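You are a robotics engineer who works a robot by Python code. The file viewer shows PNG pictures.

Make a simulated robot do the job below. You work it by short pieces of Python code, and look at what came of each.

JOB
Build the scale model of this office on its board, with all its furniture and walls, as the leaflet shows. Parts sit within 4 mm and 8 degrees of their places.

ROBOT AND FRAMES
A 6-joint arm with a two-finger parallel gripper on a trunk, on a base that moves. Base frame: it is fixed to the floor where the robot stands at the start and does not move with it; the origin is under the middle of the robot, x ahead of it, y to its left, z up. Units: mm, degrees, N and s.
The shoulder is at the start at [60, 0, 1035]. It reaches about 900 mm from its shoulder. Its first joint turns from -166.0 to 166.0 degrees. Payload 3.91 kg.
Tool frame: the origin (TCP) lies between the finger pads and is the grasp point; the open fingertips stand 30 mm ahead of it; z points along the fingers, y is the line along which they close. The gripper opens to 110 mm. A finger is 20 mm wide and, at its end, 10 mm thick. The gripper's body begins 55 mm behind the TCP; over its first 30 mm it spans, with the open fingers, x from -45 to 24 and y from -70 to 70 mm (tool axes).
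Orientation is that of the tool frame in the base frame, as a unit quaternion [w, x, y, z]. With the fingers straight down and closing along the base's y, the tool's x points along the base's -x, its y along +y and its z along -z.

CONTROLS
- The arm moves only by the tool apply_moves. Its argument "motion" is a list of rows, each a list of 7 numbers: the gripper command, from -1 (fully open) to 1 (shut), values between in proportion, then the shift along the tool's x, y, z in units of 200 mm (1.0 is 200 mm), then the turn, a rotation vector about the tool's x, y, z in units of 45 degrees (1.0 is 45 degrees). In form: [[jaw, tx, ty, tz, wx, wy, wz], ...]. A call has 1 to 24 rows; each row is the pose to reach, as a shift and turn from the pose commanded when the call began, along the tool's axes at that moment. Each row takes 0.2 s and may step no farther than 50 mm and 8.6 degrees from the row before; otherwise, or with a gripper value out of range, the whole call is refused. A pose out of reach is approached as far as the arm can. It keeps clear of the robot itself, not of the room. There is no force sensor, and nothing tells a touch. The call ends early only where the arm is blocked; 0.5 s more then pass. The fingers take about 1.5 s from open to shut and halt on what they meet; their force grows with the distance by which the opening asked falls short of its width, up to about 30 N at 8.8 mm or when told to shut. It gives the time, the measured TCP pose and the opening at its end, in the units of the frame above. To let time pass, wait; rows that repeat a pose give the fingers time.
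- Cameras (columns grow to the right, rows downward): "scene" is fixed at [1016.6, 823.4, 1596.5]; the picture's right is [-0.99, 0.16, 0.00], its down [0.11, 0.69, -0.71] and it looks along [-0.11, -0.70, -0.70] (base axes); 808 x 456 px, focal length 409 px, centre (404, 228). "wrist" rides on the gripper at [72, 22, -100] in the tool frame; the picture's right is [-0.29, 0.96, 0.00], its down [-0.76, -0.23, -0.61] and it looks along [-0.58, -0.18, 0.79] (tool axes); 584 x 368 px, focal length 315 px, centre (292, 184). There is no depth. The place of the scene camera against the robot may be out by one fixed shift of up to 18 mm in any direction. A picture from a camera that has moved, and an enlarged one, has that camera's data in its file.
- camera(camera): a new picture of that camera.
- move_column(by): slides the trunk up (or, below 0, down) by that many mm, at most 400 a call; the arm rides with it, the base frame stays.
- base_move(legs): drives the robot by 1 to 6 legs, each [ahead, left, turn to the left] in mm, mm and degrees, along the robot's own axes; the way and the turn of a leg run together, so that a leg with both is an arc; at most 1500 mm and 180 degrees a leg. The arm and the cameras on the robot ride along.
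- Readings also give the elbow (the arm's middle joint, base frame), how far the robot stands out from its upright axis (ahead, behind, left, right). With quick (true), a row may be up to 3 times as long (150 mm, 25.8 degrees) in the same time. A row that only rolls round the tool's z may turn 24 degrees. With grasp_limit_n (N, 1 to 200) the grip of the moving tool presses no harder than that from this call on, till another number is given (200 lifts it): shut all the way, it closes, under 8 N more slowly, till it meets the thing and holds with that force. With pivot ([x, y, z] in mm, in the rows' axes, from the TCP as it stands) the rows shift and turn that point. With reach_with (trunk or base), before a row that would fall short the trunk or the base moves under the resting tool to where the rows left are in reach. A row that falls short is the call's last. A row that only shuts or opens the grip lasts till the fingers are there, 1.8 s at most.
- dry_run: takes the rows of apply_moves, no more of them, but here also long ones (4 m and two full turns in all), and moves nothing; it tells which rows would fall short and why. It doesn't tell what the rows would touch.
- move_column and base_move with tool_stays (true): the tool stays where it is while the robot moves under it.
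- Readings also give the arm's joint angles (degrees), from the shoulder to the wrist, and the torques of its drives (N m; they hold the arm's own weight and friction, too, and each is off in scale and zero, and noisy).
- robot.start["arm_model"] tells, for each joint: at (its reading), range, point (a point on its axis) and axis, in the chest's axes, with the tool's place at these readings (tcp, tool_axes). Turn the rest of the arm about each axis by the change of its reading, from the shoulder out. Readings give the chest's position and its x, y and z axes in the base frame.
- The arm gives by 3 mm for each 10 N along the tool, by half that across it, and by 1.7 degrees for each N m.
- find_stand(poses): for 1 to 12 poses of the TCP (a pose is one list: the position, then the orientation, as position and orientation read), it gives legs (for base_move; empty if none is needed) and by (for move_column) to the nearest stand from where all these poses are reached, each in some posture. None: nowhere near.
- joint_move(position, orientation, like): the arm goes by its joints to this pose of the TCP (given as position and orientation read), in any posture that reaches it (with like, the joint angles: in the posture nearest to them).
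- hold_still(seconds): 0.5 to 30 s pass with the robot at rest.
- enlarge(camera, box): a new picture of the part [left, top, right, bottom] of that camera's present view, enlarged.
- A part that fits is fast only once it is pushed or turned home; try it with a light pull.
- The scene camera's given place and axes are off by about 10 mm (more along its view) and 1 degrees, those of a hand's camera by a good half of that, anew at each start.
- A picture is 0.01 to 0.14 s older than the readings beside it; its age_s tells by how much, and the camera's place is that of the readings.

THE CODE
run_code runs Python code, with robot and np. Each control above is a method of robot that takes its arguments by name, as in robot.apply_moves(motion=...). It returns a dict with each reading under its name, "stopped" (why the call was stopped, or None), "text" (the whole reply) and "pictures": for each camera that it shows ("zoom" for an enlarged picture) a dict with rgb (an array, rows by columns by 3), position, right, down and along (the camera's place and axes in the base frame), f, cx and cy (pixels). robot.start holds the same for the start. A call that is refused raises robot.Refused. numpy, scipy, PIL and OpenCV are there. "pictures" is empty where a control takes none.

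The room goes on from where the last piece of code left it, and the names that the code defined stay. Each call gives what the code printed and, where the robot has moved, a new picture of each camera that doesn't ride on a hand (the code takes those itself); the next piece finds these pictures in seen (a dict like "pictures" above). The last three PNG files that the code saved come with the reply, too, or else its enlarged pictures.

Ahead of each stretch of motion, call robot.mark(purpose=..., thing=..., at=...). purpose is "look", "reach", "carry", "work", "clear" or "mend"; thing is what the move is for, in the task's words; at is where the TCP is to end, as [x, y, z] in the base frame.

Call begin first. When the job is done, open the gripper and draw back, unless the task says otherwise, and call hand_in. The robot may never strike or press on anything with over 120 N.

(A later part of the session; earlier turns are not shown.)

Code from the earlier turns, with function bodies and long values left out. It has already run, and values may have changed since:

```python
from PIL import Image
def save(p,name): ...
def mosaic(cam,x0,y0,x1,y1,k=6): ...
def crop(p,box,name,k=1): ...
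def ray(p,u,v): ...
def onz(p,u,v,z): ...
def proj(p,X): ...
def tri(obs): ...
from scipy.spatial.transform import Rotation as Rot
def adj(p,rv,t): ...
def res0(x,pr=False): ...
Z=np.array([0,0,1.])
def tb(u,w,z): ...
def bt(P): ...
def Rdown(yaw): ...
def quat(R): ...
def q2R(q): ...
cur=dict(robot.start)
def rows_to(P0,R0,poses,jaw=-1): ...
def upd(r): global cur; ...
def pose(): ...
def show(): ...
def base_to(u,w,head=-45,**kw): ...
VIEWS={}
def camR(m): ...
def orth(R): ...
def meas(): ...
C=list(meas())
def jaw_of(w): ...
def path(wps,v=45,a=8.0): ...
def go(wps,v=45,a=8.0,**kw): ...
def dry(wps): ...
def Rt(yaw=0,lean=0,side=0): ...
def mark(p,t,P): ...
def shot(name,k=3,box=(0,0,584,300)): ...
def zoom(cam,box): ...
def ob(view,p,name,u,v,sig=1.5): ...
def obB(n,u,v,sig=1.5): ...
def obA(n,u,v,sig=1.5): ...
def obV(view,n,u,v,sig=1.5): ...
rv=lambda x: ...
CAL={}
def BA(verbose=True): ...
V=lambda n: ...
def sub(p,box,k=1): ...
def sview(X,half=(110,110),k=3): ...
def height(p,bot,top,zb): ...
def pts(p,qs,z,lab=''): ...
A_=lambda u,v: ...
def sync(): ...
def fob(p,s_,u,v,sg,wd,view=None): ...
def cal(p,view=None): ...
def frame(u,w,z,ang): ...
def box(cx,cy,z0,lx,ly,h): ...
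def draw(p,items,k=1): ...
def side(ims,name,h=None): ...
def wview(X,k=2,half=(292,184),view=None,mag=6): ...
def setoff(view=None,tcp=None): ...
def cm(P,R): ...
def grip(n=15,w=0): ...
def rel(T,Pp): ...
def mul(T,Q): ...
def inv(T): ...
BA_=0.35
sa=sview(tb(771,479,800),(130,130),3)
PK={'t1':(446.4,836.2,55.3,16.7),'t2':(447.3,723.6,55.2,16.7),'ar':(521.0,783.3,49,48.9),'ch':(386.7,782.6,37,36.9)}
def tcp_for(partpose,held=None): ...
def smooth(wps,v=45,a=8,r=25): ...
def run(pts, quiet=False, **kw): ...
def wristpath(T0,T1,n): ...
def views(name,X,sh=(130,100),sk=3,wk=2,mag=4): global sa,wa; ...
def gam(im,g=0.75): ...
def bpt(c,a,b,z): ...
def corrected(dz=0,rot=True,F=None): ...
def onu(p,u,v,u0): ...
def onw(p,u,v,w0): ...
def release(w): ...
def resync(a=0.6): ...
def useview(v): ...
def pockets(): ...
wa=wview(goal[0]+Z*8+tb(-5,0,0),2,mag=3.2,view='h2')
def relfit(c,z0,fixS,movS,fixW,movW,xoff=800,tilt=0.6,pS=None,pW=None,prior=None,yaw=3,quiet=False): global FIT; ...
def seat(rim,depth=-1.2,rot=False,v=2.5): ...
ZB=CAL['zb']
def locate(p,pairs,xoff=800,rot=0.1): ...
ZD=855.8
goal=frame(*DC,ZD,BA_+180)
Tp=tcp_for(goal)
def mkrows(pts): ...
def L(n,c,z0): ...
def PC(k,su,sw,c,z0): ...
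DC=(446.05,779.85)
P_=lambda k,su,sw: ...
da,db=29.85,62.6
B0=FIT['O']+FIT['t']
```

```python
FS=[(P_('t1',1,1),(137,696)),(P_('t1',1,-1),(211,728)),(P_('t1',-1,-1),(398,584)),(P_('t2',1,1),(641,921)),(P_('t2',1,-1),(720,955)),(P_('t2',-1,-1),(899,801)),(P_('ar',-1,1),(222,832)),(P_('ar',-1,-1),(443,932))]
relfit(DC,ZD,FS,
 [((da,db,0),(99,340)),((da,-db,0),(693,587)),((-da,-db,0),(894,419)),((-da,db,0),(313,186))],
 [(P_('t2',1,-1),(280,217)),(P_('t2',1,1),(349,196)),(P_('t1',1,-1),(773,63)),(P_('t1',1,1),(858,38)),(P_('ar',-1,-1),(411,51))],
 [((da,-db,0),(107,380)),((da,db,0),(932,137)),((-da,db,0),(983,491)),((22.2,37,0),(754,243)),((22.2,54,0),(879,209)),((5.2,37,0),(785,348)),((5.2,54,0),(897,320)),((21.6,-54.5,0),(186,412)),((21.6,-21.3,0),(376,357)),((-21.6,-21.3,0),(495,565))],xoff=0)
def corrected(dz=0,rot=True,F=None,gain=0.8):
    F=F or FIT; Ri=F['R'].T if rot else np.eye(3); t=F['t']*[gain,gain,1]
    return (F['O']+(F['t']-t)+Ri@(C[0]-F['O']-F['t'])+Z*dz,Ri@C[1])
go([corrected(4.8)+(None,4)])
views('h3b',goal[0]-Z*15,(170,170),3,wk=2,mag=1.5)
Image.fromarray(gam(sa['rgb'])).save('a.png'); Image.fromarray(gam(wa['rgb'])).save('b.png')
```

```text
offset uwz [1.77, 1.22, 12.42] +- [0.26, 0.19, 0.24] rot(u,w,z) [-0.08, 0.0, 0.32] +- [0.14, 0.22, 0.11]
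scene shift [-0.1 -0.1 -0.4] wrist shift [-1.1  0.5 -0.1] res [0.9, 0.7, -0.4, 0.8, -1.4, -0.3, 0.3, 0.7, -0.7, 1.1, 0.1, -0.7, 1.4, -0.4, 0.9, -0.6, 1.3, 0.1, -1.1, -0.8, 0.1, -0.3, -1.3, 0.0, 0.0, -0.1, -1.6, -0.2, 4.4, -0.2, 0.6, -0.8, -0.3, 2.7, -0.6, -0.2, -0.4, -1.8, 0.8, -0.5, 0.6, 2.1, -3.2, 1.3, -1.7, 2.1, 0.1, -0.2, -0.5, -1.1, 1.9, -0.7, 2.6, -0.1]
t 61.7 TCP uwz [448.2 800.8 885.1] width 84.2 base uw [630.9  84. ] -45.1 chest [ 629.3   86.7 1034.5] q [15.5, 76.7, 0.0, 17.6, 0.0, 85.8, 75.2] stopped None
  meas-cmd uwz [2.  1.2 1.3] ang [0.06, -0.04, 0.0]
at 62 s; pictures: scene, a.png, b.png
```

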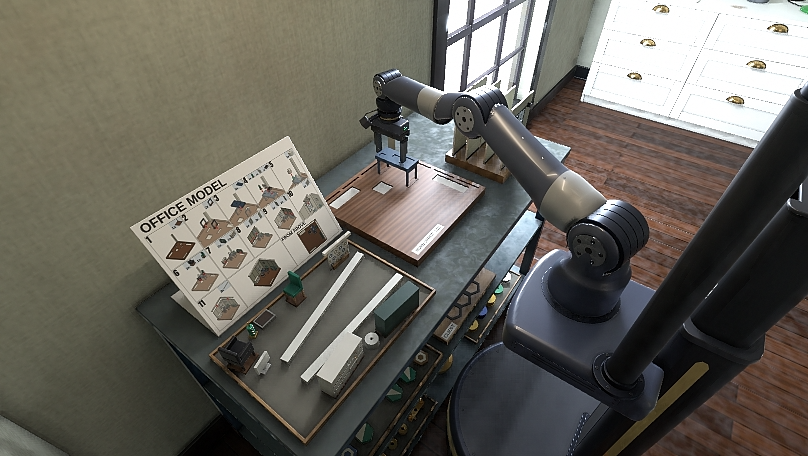

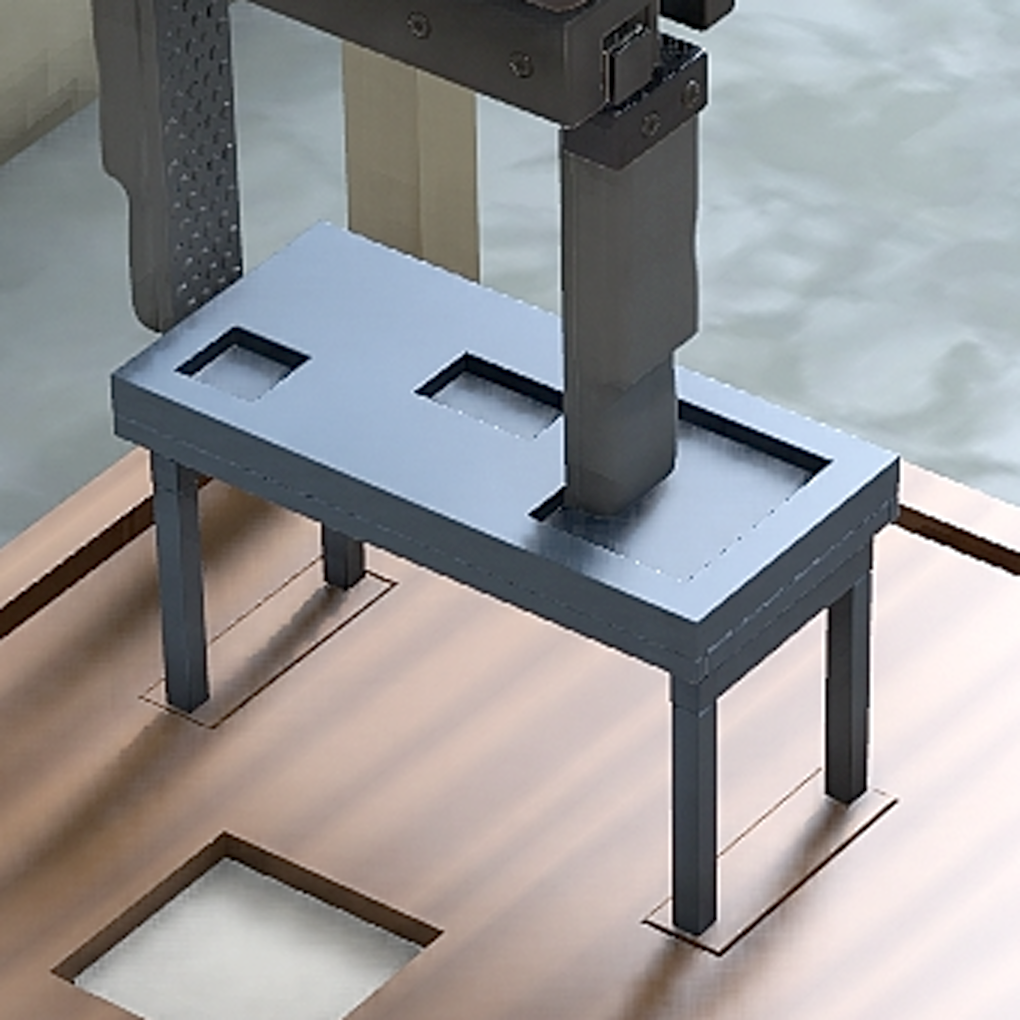

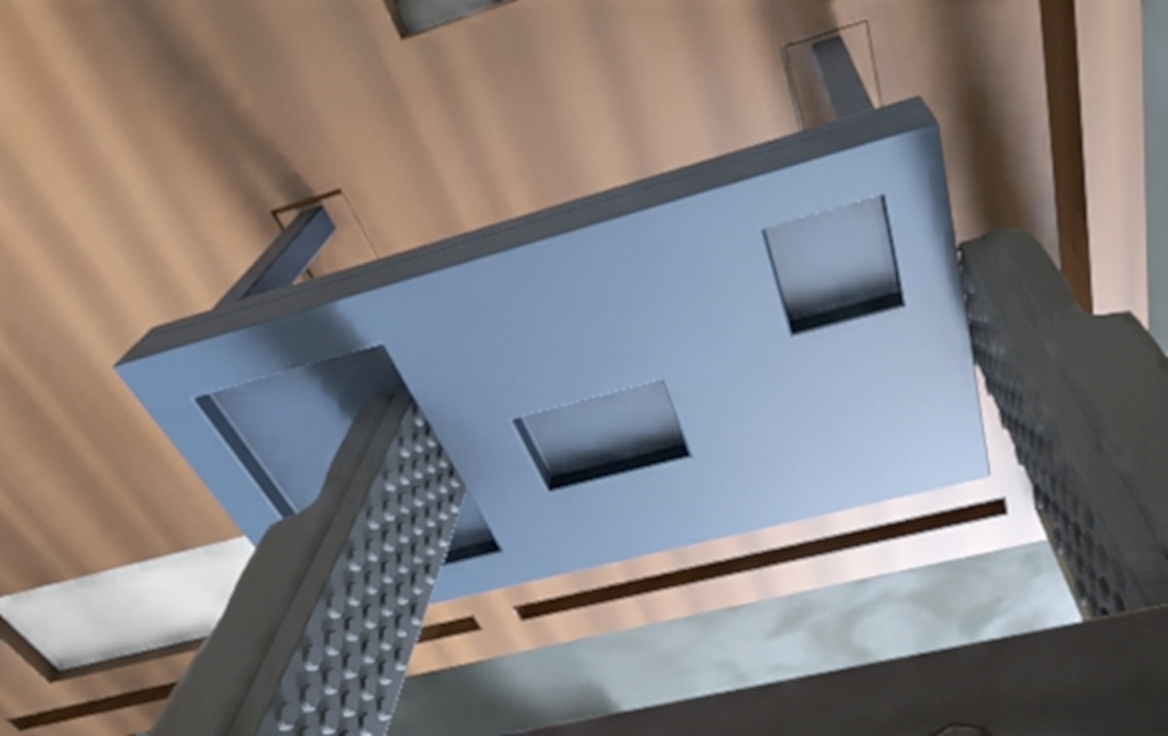

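```python
relfit(DC,ZD,FS,
 [((da,db,0),(110,376)),((da,-db,0),(699,624)),((-da,-db,0),(900,455)),((-da,db,0),(323,220))],
 [(P_('t2',1,-1),(271,211)),(P_('t2',1,1),(342,189)),(P_('t1',1,-1),(780,46)),(P_('t1',1,1),(867,20)),(P_('ar',-1,-1),(402,40))],
 [((da,-db,0),(115,367)),((da,db,0),(939,124)),((-da,db,0),(990,476)),((22.2,37,0),(762,230)),((22.2,54,0),(886,195)),((5.2,37,0),(792,335)),((5.2,54,0),(904,306)),((21.6,-54.5,0),(194,398)),((21.6,-21.3,0),(384,344)),((-21.6,-21.3,0),(502,551))],xoff=0)
mark('work','desk top',corrected(-1.5,False)[0])
seat(3.7,-2.8)
views('h3c',goal[0]-Z*15,(170,170),3,wk=2,mag=1.5)
Image.fromarray(gam(sa['rgb'])).save('a.png')
```

```text
offset uwz [-0.01, 1.07, 4.27] +- [0.27, 0.21, 0.26] rot(u,w,z) [0.06, -0.22, -0.18] +- [0.16, 0.25, 0.12]
scene shift [-0.2  0.  -0.5] wrist shift [-0.6  0.7  0.7] res [0.9, 0.8, -0.4, 0.9, -1.3, -0.3, 0.4, 0.8, -0.6, 1.2, 0.1, -0.6, 1.4, -0.3, 1.0, -0.5, 1.0, -0.8, -2.6, -1.1, -0.4, -0.2, -0.3, 0.4, -0.8, 0.2, -2.6, -0.2, 3.9, 0.7, 1.8, -1.0, 0.3, 0.5, -0.3, -0.3, -0.5, -2.3, 0.5, 0.0, -0.1, 1.3, -3.0, 1.5, -1.2, 0.9, 0.1, -0.3, -0.3, -0.2, 1.9, -1.2, 3.4, 0.0]
t 62.9 TCP uwz [448.4 800.2 880.3] width 84.2 base uw [630.9  84. ] -45.1 chest [ 629.5   86.5 1034.6] q [15.6, 76.7, 0.0, 18.7, 0.0, 84.6, 75.1] stopped None
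  meas-cmd uwz [2.2 1.7 2.6] ang [-0.08, -0.01, 0.07]
torque change [0.7, 1.88, -0.05, 0.79, -0.13, 0.0, -0.01]
at 63 s; pictures: scene, a.png
```

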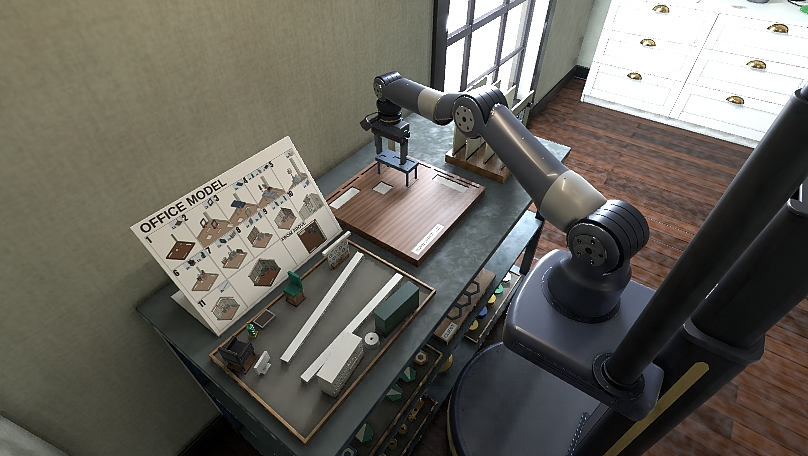

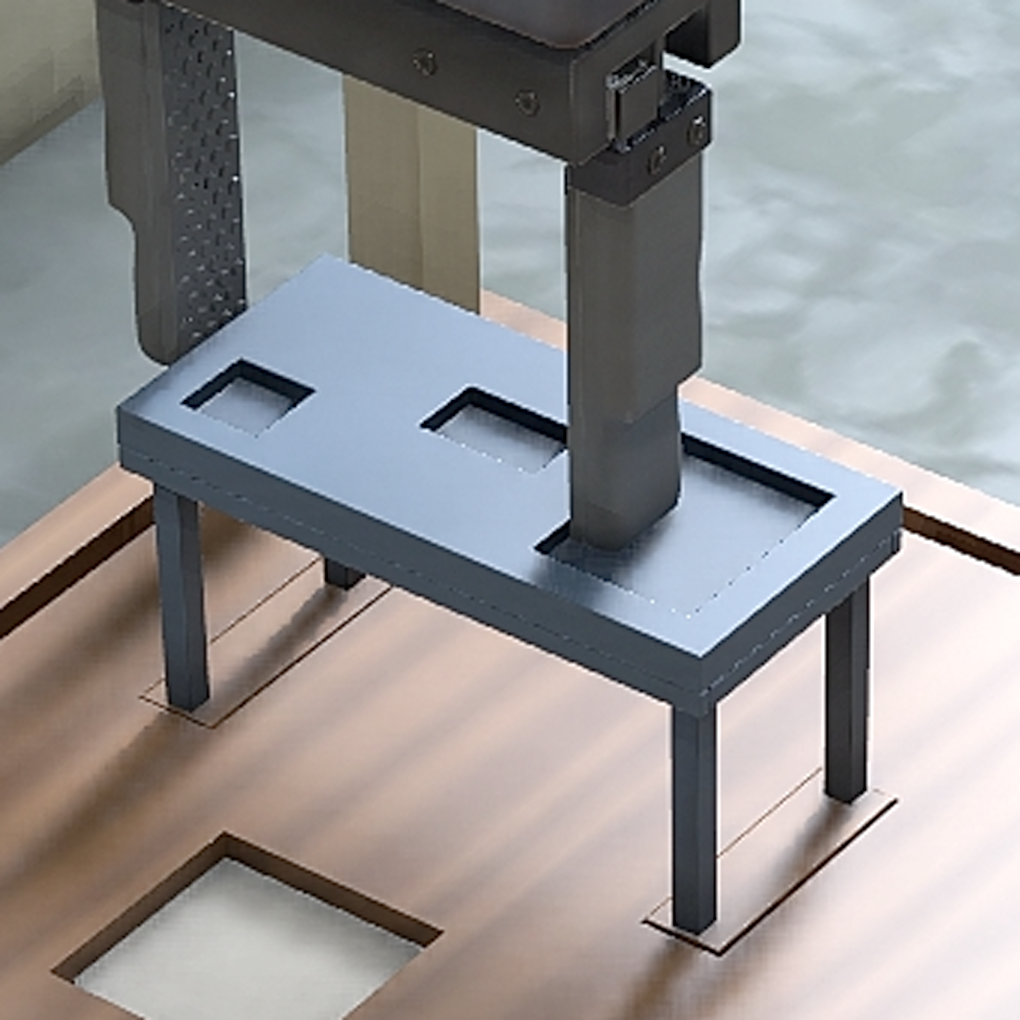

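```python
s1=sview(tb(1062,712,785),(125,120),4); s2=sview(tb(1145,660,795),(200,150),3)
Image.fromarray(gam(s1['rgb'])).save('a.png'); Image.fromarray(gam(s2['rgb'])).save('b.png')
```

```text
at 63 s; pictures: a.png, b.png
```

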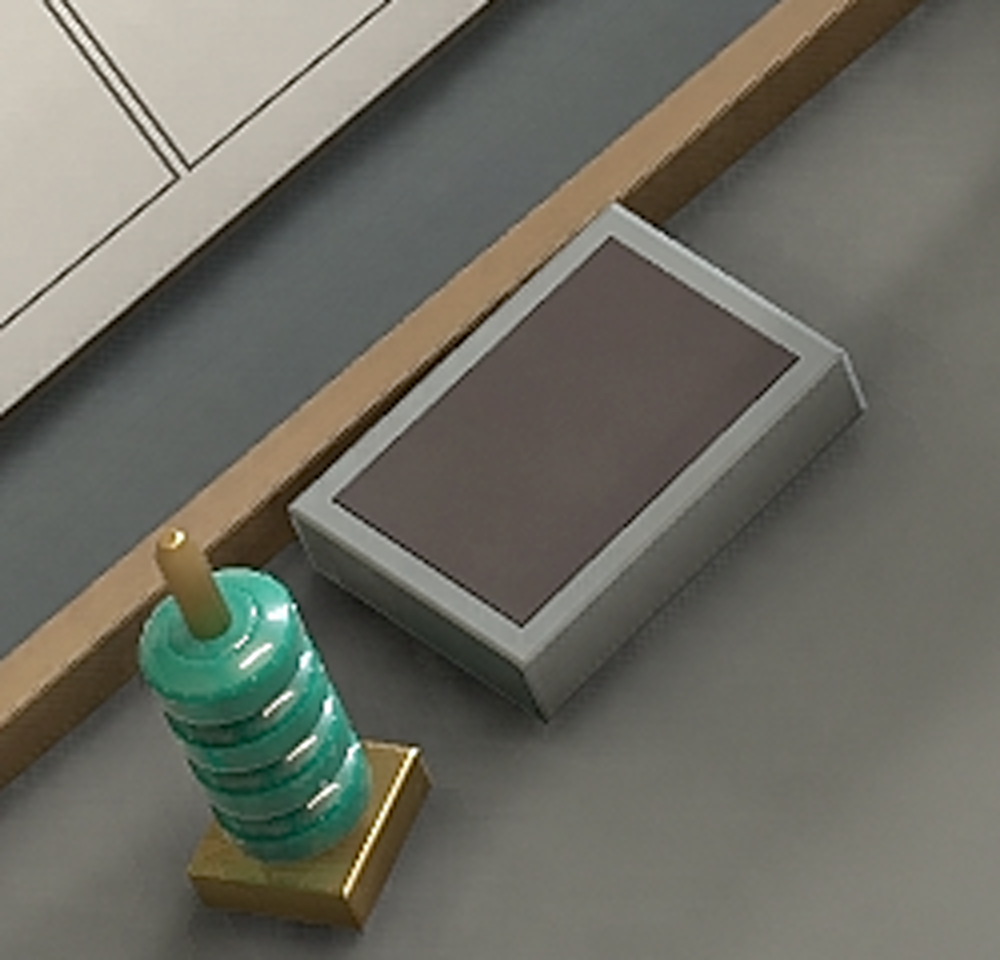

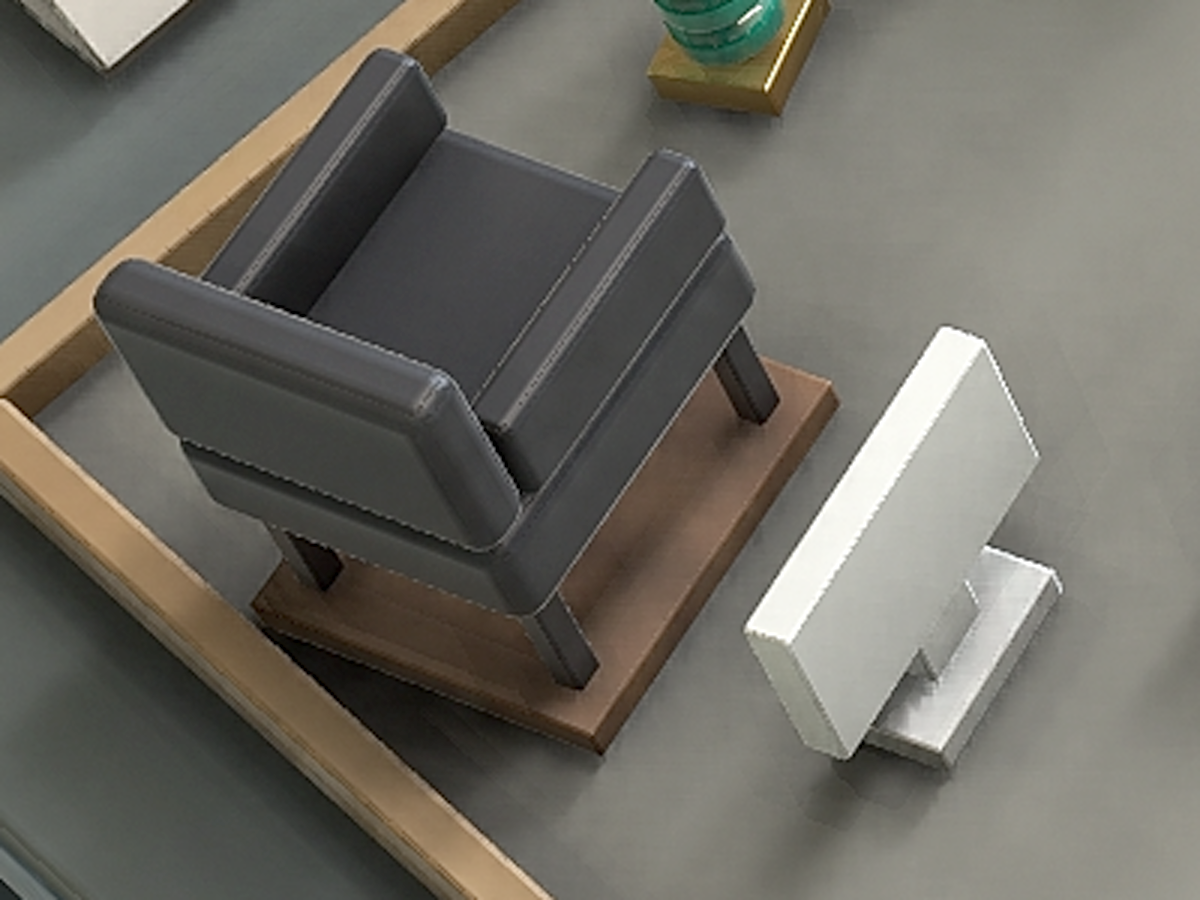

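```python
ZF=768.3
def rect(o,lab=''):
    """three corners A,B,C (B the middle one): centre, sides, angles"""
    o=np.asarray(o); c_=(o[0]+o[2])/2; e1=o[0]-o[1]; e2=o[2]-o[1]
    print(lab,'centre',c_,'sides',round(np.linalg.norm(e1),1),round(np.linalg.norm(e2),1),'angles',round(np.degrees(np.arctan2(e1[1],e1[0])),1),round(np.degrees(np.arctan2(e2[1],e2[0])),1)); return c_
print(height(s1,(359,930),(346,897),ZF))
cl=rect(pts(s1,[(189,872),(346,897),(418,746)],ZF+4.5),'lamp')
o,d=ray(s1,173,538); t=((tb(*cl)-o)[:2]@d[:2])/(d[:2]@d[:2]); print('pin tip',bt(o+t*d))
o,d=ray(s1,210,625); t=((tb(*cl)-o)[:2]@d[:2])/(d[:2]@d[:2]); print('pin foot',bt(o+t*d))
print(height(s1,(546,725),(524,665),ZF))
cb=rect(pts(s1,[(288,508),(524,665),(846,352),(618,202)],778.5),'box')
print(height(s2,(949,770),(942,753),ZF))
cm_=rect(pts(s2,[(1057,570),(942,753),(866,731)],ZF+4.5),'monitor base')
print(height(s2,(602,756),(596,737),ZF))
ca=rect(pts(s2,[(250,603),(596,737),(833,382)],ZF+5),'armchair')
print(height(s2,(580,690),(430,392),ZF+5),height(s2,(580,690),(505,432),ZF+5))
for a_,b_ in [((351,388),(983,338)),((277,464),(942,326)),((418,374),(1062,590))]:
    X_,e_=tri([(V('v5'),*a_),(s2,*b_)]); print(bt(X_),e_)
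pts(s2,[(942,326),(983,338),(789,644),(744,630)],811,'monitor top')
```

```text
(array([1097.4,  696.7,  768.3]), array([1097.2,  696.6,  773.9]))
 [[1103.8, 711.4, 772.8], [1097.0, 697.3, 772.8], [1082.4, 704.6, 772.8]]
lamp centre [1093.1  708.   772.8] sides 15.6 16.3 angles 64.2 153.4
pin tip [1093.2  708.   818.2]
pin foot [1093.5  708.1  804.3]
(array([1072.6,  699.6,  768.3]), array([1072.2,  699.5,  778.3]))
 [[1073.9, 731.4, 778.5], [1072.3, 699.4, 778.5], [1030.8, 701.4, 778.5], [1031.9, 733.0, 778.5]]
box centre [1052.3  716.4  778.5] sides 32.1 41.5 angles 87.1 177.2
(array([1142.3,  612.1,  768.3]), array([1142.1,  612.1,  772.3]))
 [[1119.1, 618.5, 772.8], [1142.2, 611.8, 772.8], [1145.6, 621.1, 772.8]]
monitor base centre [1132.3  619.8  772.8] sides 24.1 9.9 angles 163.8 70.3
(array([1164.7,  646.4,  768.3]), array([1164.2,  646.3,  772.4]))
 [[1177.3, 692.4, 773.3], [1164.4, 645.7, 773.3], [1118.5, 659.0, 773.3]]
armchair centre [1147.9  675.7  773.3] sides 48.4 47.8 angles 74.5 163.9
(array([1161.7,  652. ,  773.3]), array([1160. ,  651.5,  839.8])) (array([1161.7,  652. ,  773.3]), array([1155.6,  650.3,  825.8]))
[1110.9  628.   792. ] [7.7, 7.7]
[1115.1  629.4  811.7] [0.14, 0.14]
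[1119.7  617.9  769.2] [0.24, 0.24]
monitor top [[1114.9, 630.0, 811.0], [1113.1, 625.0, 811.0], [1151.0, 613.4, 811.0], [1152.8, 618.8, 811.0]]
at 63 s; pictures: none, as the robot has not moved
```

```python
mark('clear','desk top',C[0]+Z*45)
go([(C[0]+Z*1.0,C[1],92)],quiet=True)
RL=Rt(26,15); G=tb(1093.1,708,792); Tg=(G-20*RL[:,2],RL)
mark('reach','lamp',Tg[0])
resync()
go(smooth([(C[0]+Z*45+tb(0,-3,0),C[1],92,22),(tb(760,680,935),Rt(-15,8),28),(Tg[0]-RL[:,2]*95,RL,28),(Tg[0]-RL[:,2]*50,RL,28,25)]),a=8.5)
views('v6',tb(1080,708,785),(100,100),3,wk=3,mag=2.2)
Image.fromarray(gam(wa['rgb'])).save('a.png')
SD=sview(tb(446,779,845),(150,130),3); Image.fromarray(gam(SD['rgb'])).save('b.png')
```

```text
t 69.3 TCP uwz [1082.4  690.8  858.1] width 27.9 base uw [630.9  84. ] -45.1 chest [ 632.3   86.4 1035.2] q [-40.9, 72.8, 0.0, 31.9, -4.7, 60.6, 16.8] stopped None
  meas-cmd uwz [-2.  -0.3 -1.5] ang [-0.36, -0.11, -0.14]
at 69 s; pictures: scene, a.png, b.png
```

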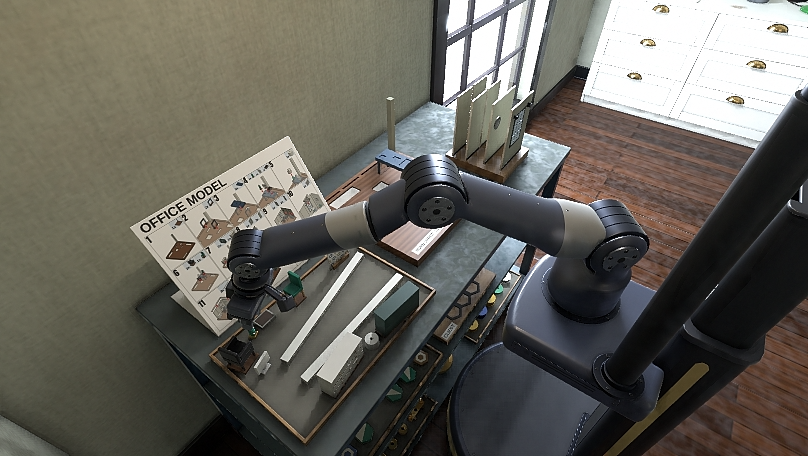

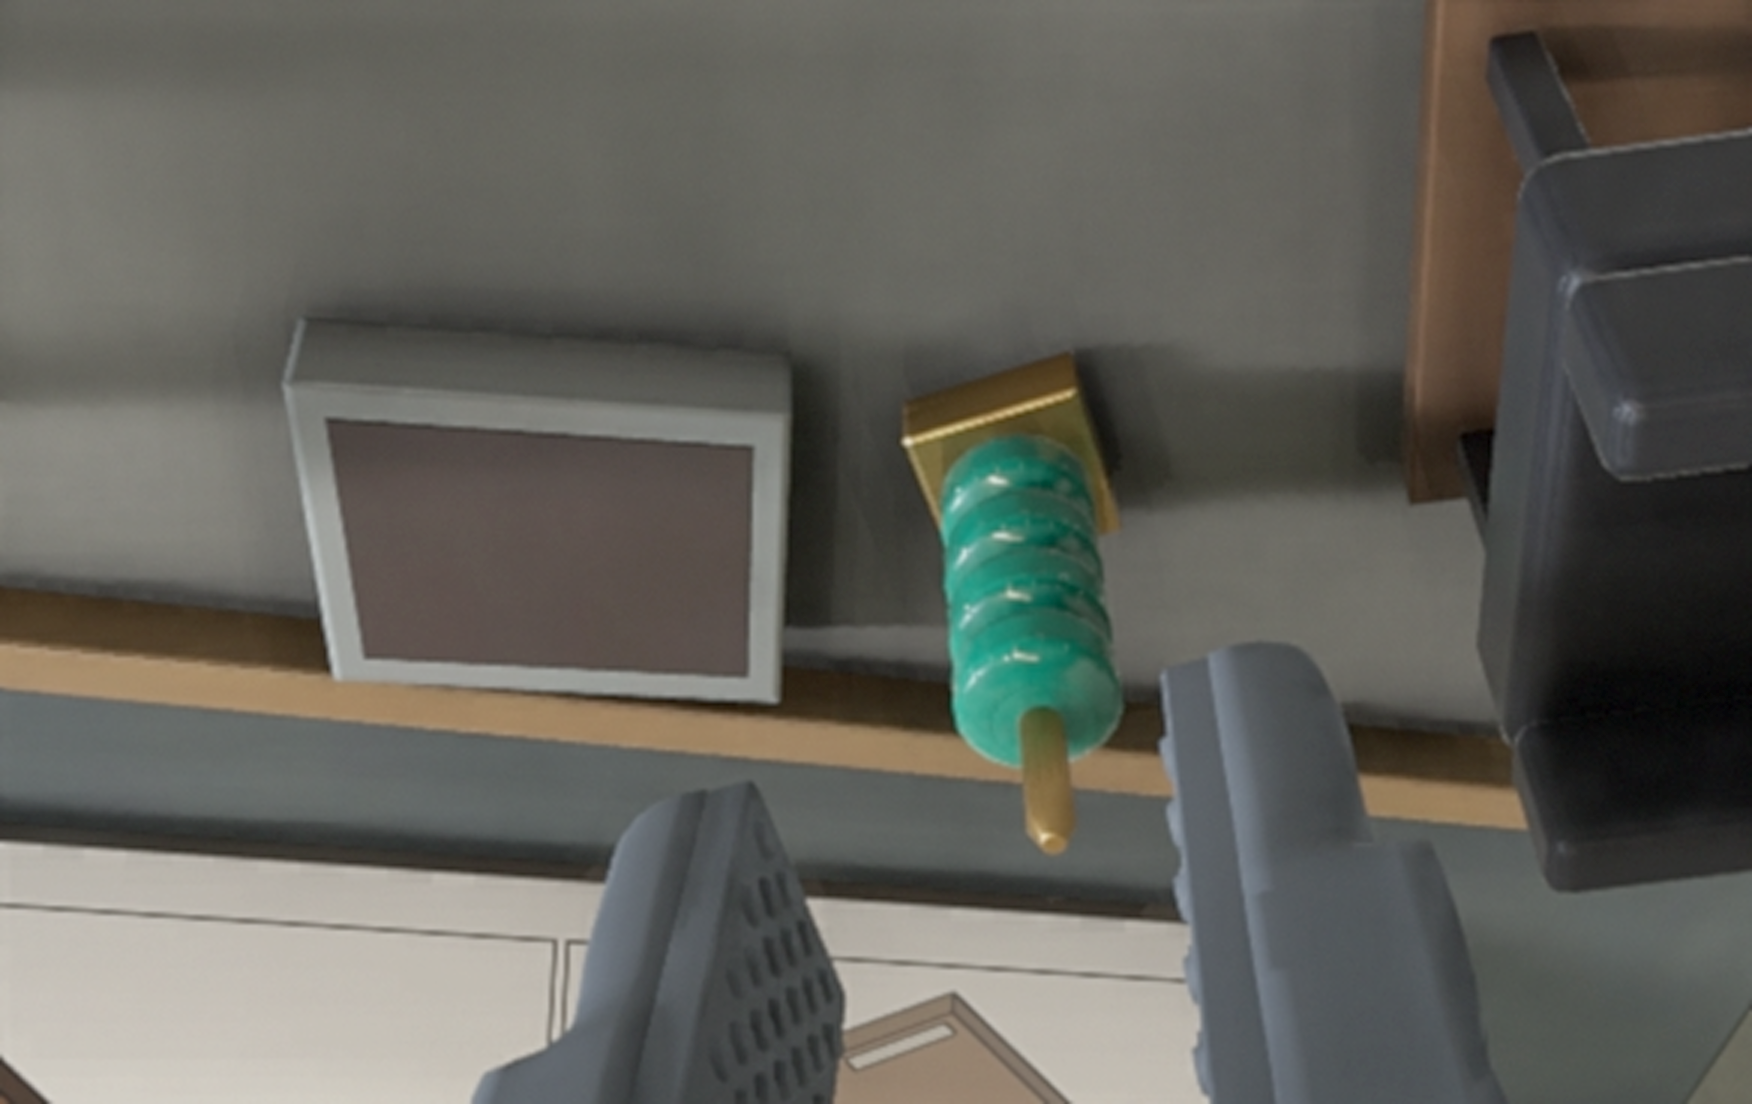

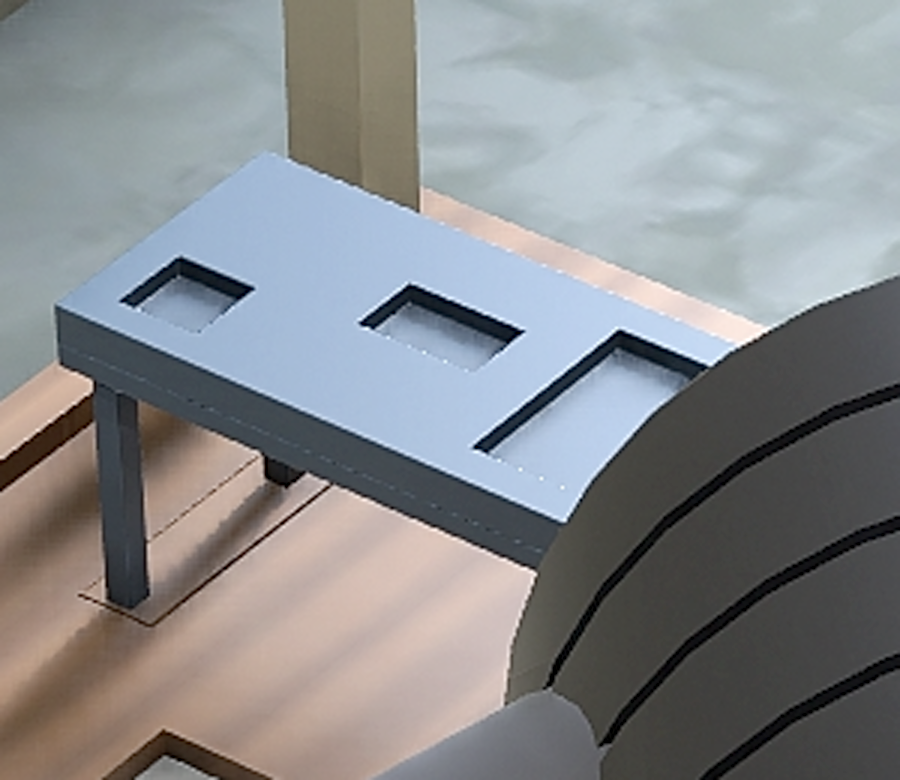

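```python
for n,a_,b_ in [('k0',(325,418),(801,358)),('k1',(753,448),(522,627)),('k2',(362,657),(611,237)),('k3',(747,677),(331,501)),('l0',(901,443),(418,746)),('l1',(1079,386),(346,897)),('l3',(1120,528),(189,872)),('pin',(1052,841),(173,538))]:
    ob('v6',wa,'x'+n,*a_,4); ob('S',s1,'x'+n,*b_,4)
BA(False); X=CAL['X']; print(bt(CAL['tv']['v6'][0]-VIEWS['v6']['tcp'][0]))
for n in('k0','k1','k2','k3','l0','l1','l3','pin'): print(n,bt(X['x'+n]))
pockets(); ZB=CAL['zb']; ZP=ZB-5
PK['t1']=PK['t1'][:2]+(55.0,16.6);PK['t2']=PK['t2'][:2]+(55.0,16.6);PK['ar']=PK['ar'][:2]+(48.8,48.8);PK['ch']=PK['ch'][:2]+(36.9,36.7)
SD=cal(SD); ZD=853.7
o=pts(SD,[(180,257),(119,301),(255,288),(196,333)],ZD,'lamp pocket'); PK['L']=tuple(o.mean(0)[:2])+(17.,17.)
o=pts(SD,[(410,283),(359,322),(526,331),(475,371)],ZD,'mid pocket'); PK['M']=tuple(o.mean(0)[:2])+(15.,25.)
pts(SD,[(619,329),(472,446),(55,304),(269,151)],ZD); print(PK['L'],PK['M'])
w6=cal(wa); print(rect(pts(w6,[(901,443),(1079,386),(1120,528)],bt(X['xl1'])[2])))
```

```text
[ 0.2 -0.1 -0.2]
k0 [1033.4  704.9  778. ]
k1 [1069.1  703.6  777.6]
k2 [1034.2  731.9  776.7]
k3 [1070.3  729.9  777.2]
l0 [1082.3  704.4  773.4]
l1 [1097.   696.5  773.9]
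l3 [1103.7  710.9  773.7]
pin [1093.2  707.4  819.1]
{'t1': [445.6, 835.6, 54.7, 16.1], 't2': [446.6, 723.2, 54.9, 16.2], 'ar': [520.1, 782.7, 48.6, 48.3], 'ch': [386.0, 782.2, 37.2, 35.9], 'sb': [379.3, 621.9, 34.3, 116.6], 'dr': [623.9, 847.3, 109.1, 36.3]}
lamp pocket [[450.7, 834.9, 853.7], [467.6, 835.2, 853.7], [450.7, 818.2, 853.7], [467.6, 818.2, 853.7]]
mid pocket [[433.8, 797.0, 853.7], [448.6, 797.1, 853.7], [434.1, 771.8, 853.7], [448.9, 771.9, 853.7]]
 [[424.3, 758.9, 853.7], [467.2, 759.1, 853.7], [474.8, 843.8, 853.7], [414.8, 842.6, 853.7]]
(np.float64(459.1599681782738), np.float64(826.6350521058807), 17.0, 17.0) (np.float64(441.3594719164628), np.float64(784.439770131578), 15.0, 25.0)
 [[1082.2, 704.1, 773.9], [1097.0, 696.4, 773.9], [1103.7, 710.8, 773.9]]
 centre [1093.   707.4  773.9] sides 16.6 15.8 angles 152.4 65.0
[1093.   707.4  773.9]
at 69 s; pictures: none, as the robot has not moved
```

```python
useview('v6'); C[1]=meas()[1]
part=frame(1093.05,707.45,768.8,-26.5)
G=tb(1093.05,707.45,793); Tg=(G-19*RL[:,2],RL)
mark('reach','lamp',Tg[0])
go([(Tg[0]-RL[:,2]*18,RL,26,18),(Tg[0],RL,26,9)])
grip(14)
HELD=rel(Tg,part)
ZD=854.0; ZDP=ZD-4.7; PK['L']=(459.3,826.3,17.,17.)
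goal=frame(*PK['L'][:2],ZDP,BA_); Tp=tcp_for(goal); print(bt(Tp[0]),bt(Tp[1][:,2]*100))
mark('carry','lamp',Tp[0])
go(smooth([(C[0]+Z*100+tb(-10,-20,0),C[1],None,30),(tb(720,740,945),Tp[1]),(Tp[0]+Z*45,Tp[1]),(Tp[0]+Z*11,Tp[1],None,16)]))
views('h4',goal[0]+Z*10,(70,70),5,mag=6)
side([gam(sa['rgb']),gam(wa['rgb'])],'a.png')
```

```text
t 70.6 TCP uwz [1091.9  703.   812.6] width 25.6 base uw [630.9  84. ] -45.1 chest [ 632.4   86.5 1035.3] q [-40.5, 80.3, 0.0, 24.1, -4.0, 60.9, 15.7] stopped None
  meas-cmd uwz [1.  0.3 1.3] ang [0.14, 0.2, 0.43]
width 13.5 None
[459.4 821.4 891.9] [ -0.4  25.9 -96.6]
t 77.5 TCP uwz [460.7 824.1 904.1] width 13.5 base uw [630.9  84. ] -45.1 chest [ 630.    86.1 1036. ] q [15.1, 67.9, 0.0, 33.6, 4.2, 64.3, -15.9] stopped None
  meas-cmd uwz [1.5 3.4 0.9] ang [0.32, 0.12, 0.38]
at 78 s; pictures: scene, a.png
```

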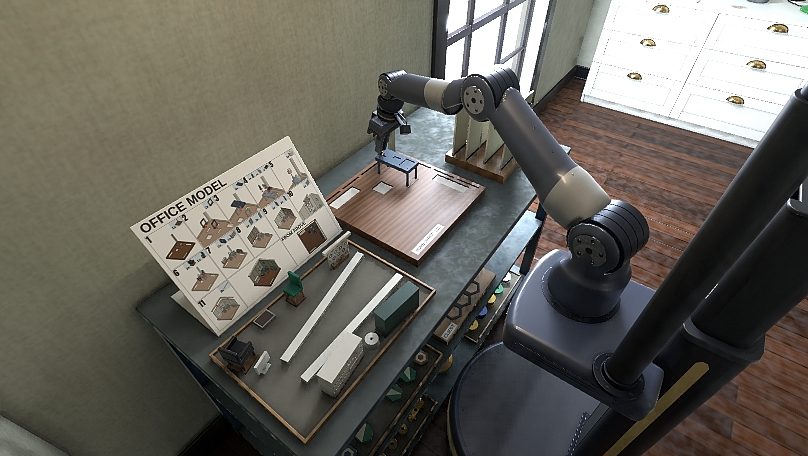

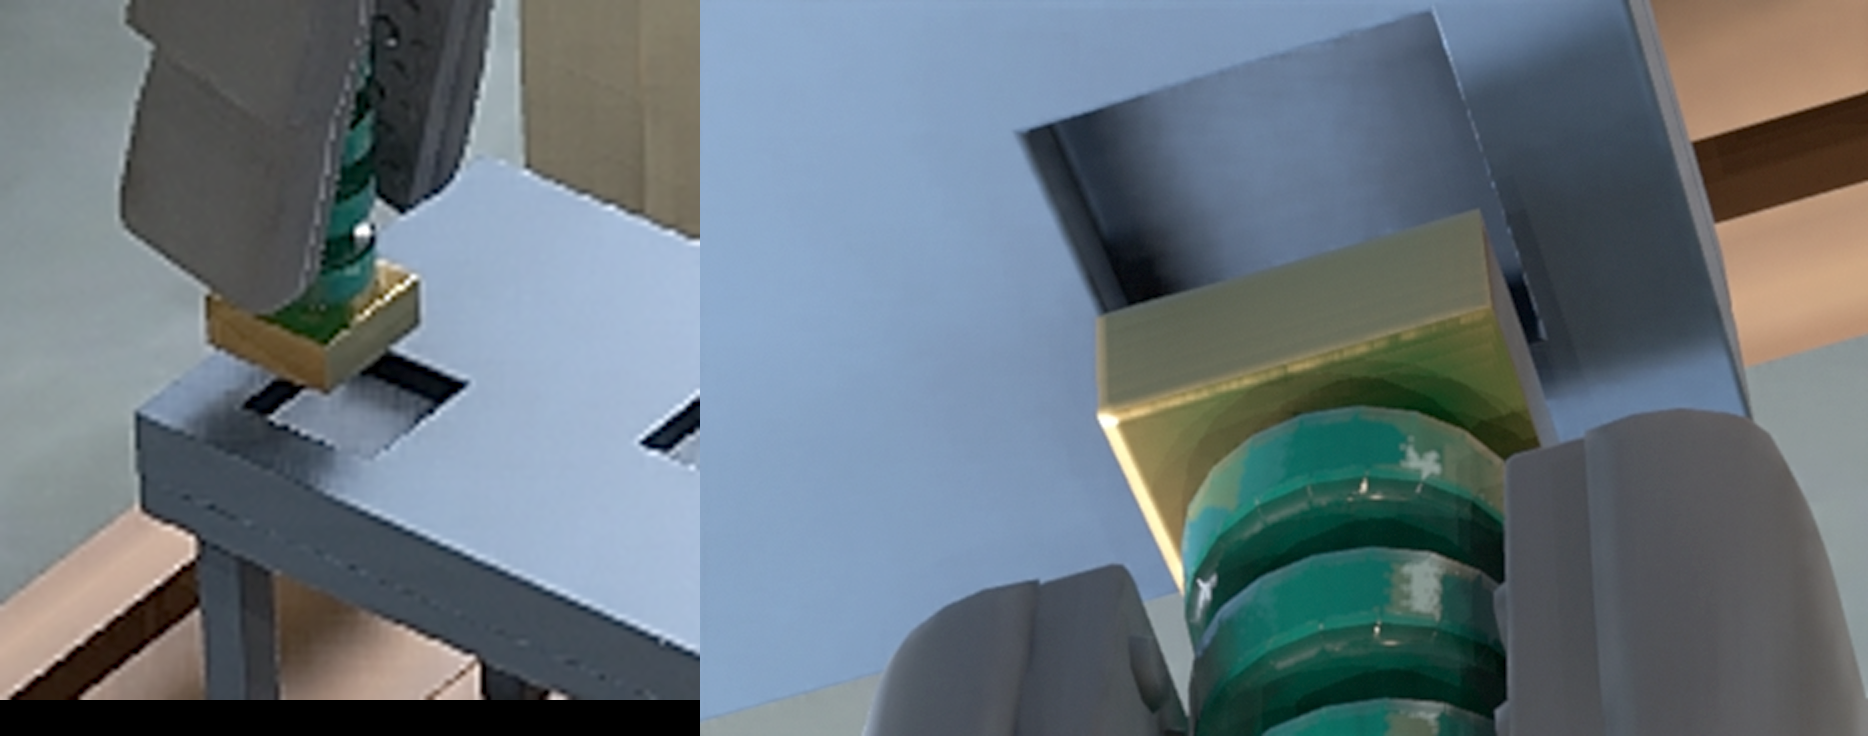

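```python
a=8.5;e=8.0;h=4.7
FS=[((a,a,h),(240,407)),((a,-a,h),(370,461)),((-a,-a,h),(470,383))]
relfit(PK['L'],ZDP,FS,
 [((e,e,5),(205,297)),((e,-e,5),(326,347)),((-e,-e,5),(421,276)),((e,e,0),(207,341)),((e,-e,0),(327,393)),((-e,-e,0),(421,320))],
 [((-a,-a,h),(1014,133)),((a,-a,h),(1436,7)),((a,a,h),(1547,338))],
 [((-e,-e,0),(1097,317)),((e,-e,0),(1481,207)),((-e,-e,5),(1097,417)),((e,-e,5),(1493,305))],xoff=700)
go([corrected(6.2)+(None,3)])
views('h4b',goal[0]+Z*6,(70,70),5,mag=6)
side([gam(sa['rgb']),gam(wa['rgb'])],'a.png')
```

```text
offset uwz [0.72, 4.44, 11.47] +- [0.22, 0.28, 0.33] rot(u,w,z) [0.27, 0.24, 0.47] +- [0.54, 0.52, 0.72]
scene shift [-0.2 -0.1 -0. ] wrist shift [-1.4  2.6 -0.6] res [0.5, -0.6, -0.5, -0.7, -0.5, 0.6, -0.1, 1.0, 0.1, 0.7, -0.4, 1.1, 0.1, -0.3, 0.5, -1.5, 0.4, -0.3, 1.7, -1.0, -1.2, 0.4, -0.3, -0.0, -0.7, 3.1, 0.9, 2.5, -0.3, -1.5, 0.2, -1.6]
t 78.4 TCP uwz [461.2 821.1 898.9] width 13.5 base uw [630.9  84. ] -45.1 chest [ 630.    86.1 1036. ] q [15.1, 67.2, 0.0, 36.2, 3.8, 62.0, -15.4] stopped None
  meas-cmd uwz [1.4 3.4 0.3] ang [0.34, -0.01, 0.34]
at 78 s; pictures: scene, a.png
```

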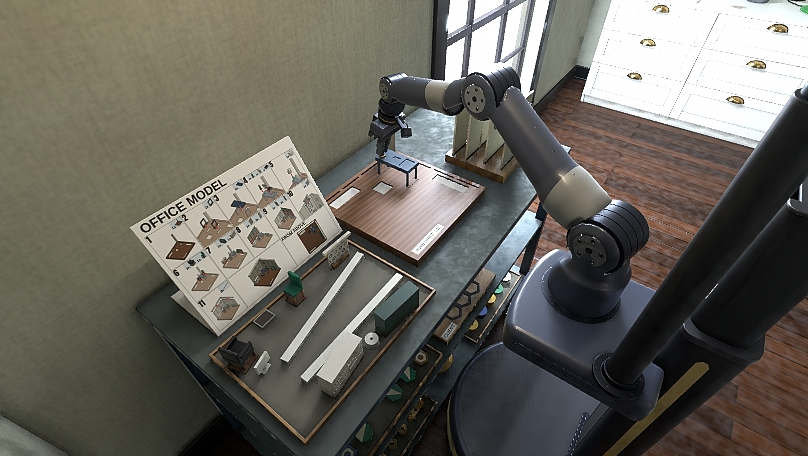

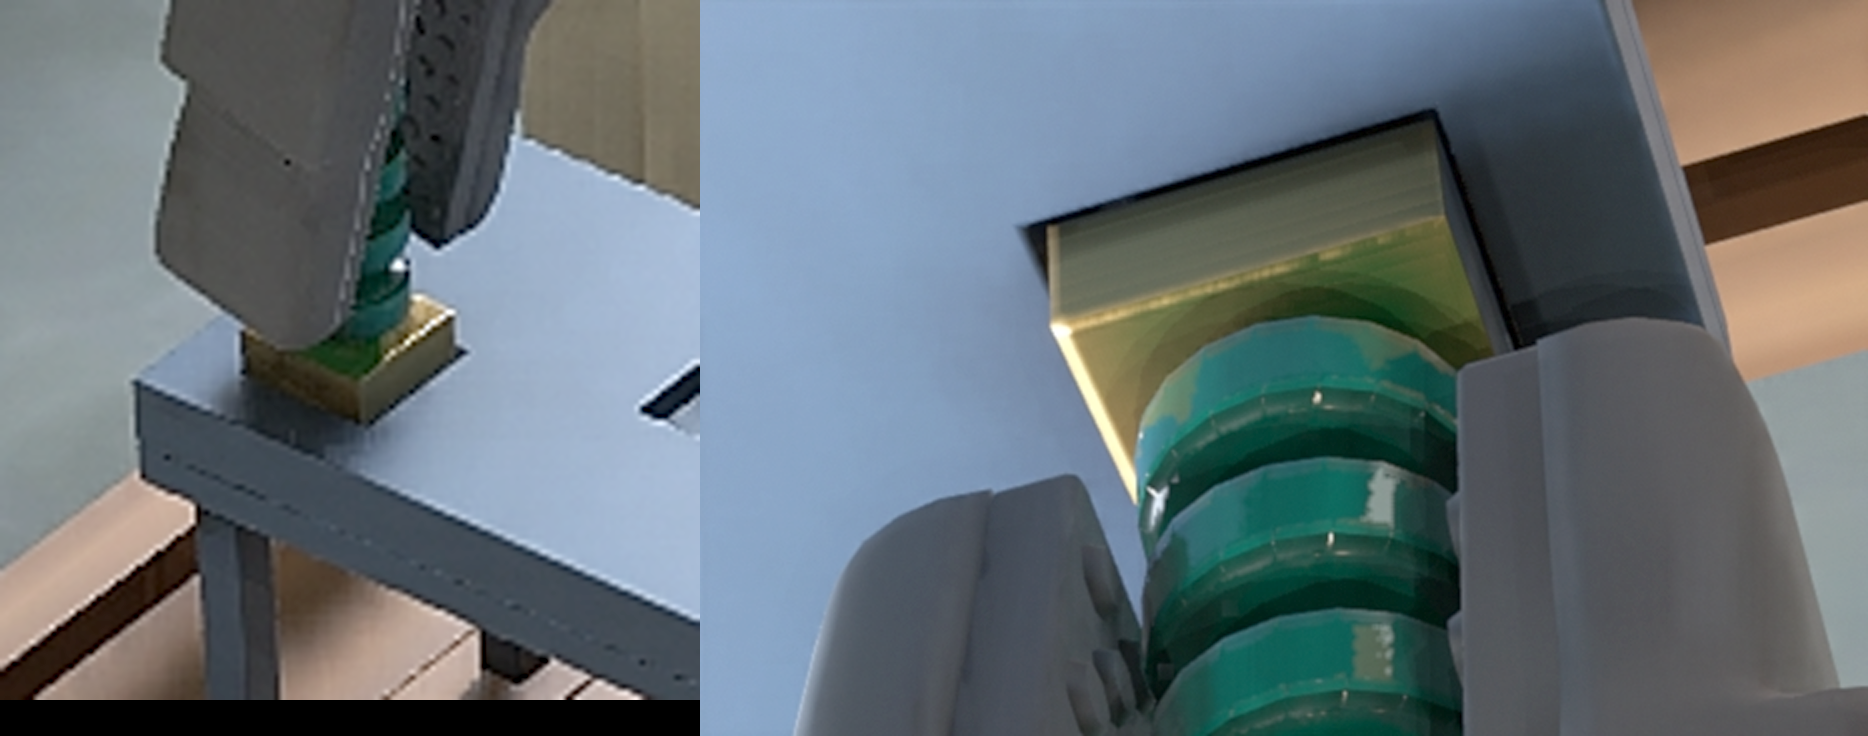

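```python
hh=5.6
relfit(PK['L'],ZDP,[((a,a,h),(239,375)),((a,-a,h),(369,429)),((-a,-a,h),(469,351))],
 [((e,-e,hh),(360,380)),((-e,-e,hh),(456,312)),((e,e,0),(243,375)),((e,-e,0),(361,425)),((-e,-e,0),(456,352))],
 [((-a,-a,h),(1014,229)),((a,-a,h),(1436,107)),(((a,-a,h),(a,a,h)),(1521,345))],
 [((-e,-e,0),(1048,225)),((e,-e,0),(1434,117)),((-e,-e,hh),(1049,326)),((e,-e,hh),(1445,213))],xoff=700)
mark('work','lamp',corrected(0,False)[0])
seat(min(FIT['x'][2],5.3),-1.0)
views('h4c',goal[0]+Z*6,(70,70),3,wk=1,mag=6)
side([gam(sa['rgb']),gam(wa['rgb'])],'a.png')
```

```text
offset uwz [0.41, 0.19, 4.52] +- [0.2, 0.27, 0.34] rot(u,w,z) [0.09, 0.06, -0.14] +- [0.51, 0.49, 0.63]
scene shift [-0.2 -0.1  0.1] wrist shift [-0.9  1.8 -1.1] res [0.3, -0.8, -0.6, -0.8, -0.6, 0.4, 0.2, 0.2, -0.3, -0.8, -0.1, 0.1, 0.7, 0.3, 0.5, 1.4, 1.4, -0.9, -1.0, -0.0, -0.5, -0.2, 1.2, 0.4, 0.5, -0.2, -0.7, 0.3, -0.1]
t 79.4 TCP uwz [461.  820.7 894.5] width 13.5 base uw [630.9  84. ] -45.1 chest [ 630.1   85.6 1036.2] q [15.1, 67.4, 0.0, 36.3, 3.8, 61.7, -15.4] stopped None
  meas-cmd uwz [2.4 3.2 2.3] ang [0.24, -0.03, 0.32]
torque change [0.48, 2.89, 0.02, 2.73, -0.18, 0.04, -0.04]
at 79 s; pictures: scene, a.png
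```

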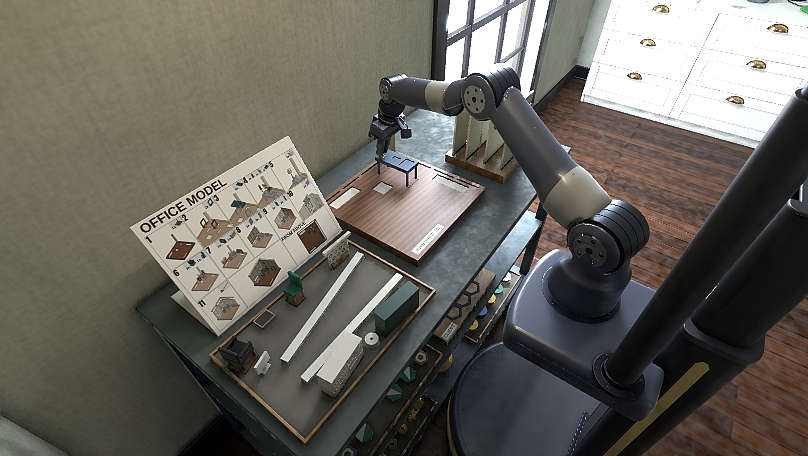

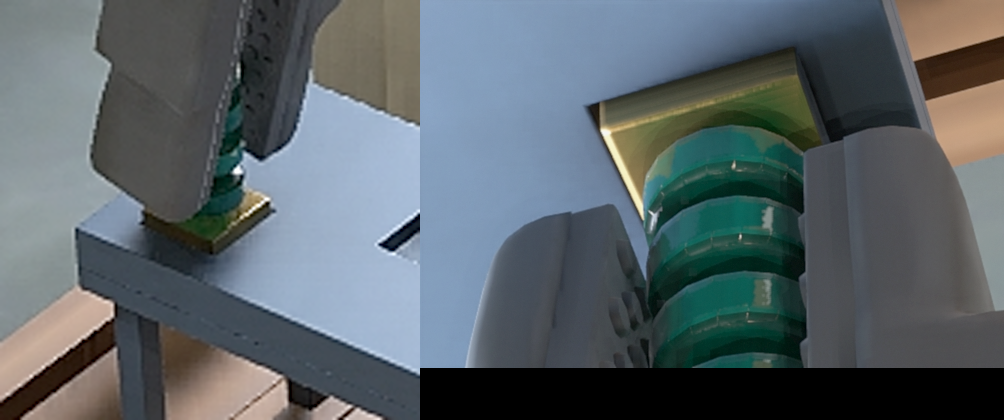

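```python
def letgo(w,dz=0.8):
    go([(C[0]+Z*dz,C[1],w)],quiet=True); print('width',cur['width'])
mark('clear','lamp',C[0]+Z*50)
letgo(26); resync()
RM=Rt(106.5,15); G=tb(1132.7,621.9,799); Tg=(G-22*RM[:,2],RM)
mark('reach','monitor',Tg[0])
go(smooth([(C[0]+Z*55+tb(0,-14,0),C[1],26,24),(tb(780,660,940),Rt(50,15),22),(Tg[0]-RM[:,2]*85,RM,22),(Tg[0]-RM[:,2]*42,RM,22,25)]),a=8.5)
views('v7',tb(1135,635,790),(100,100),3,wk=2,mag=2.0)
Image.fromarray(gam(wa['rgb'])).save('a.png')
```

```text
width 26.4
t 85.3 TCP uwz [1118.1  625.3  861.9] width 22.4 base uw [630.9  84. ] -45.1 chest [ 629.9   85.3 1034.9] q [-41.3, 73.1, 0.0, 30.5, 14.5, 70.4, -69.4] stopped None
  meas-cmd uwz [ 2.4 -1.3  0.6] ang [-0.08, 0.12, 0.08]
at 85 s; pictures: scene, a.png
```

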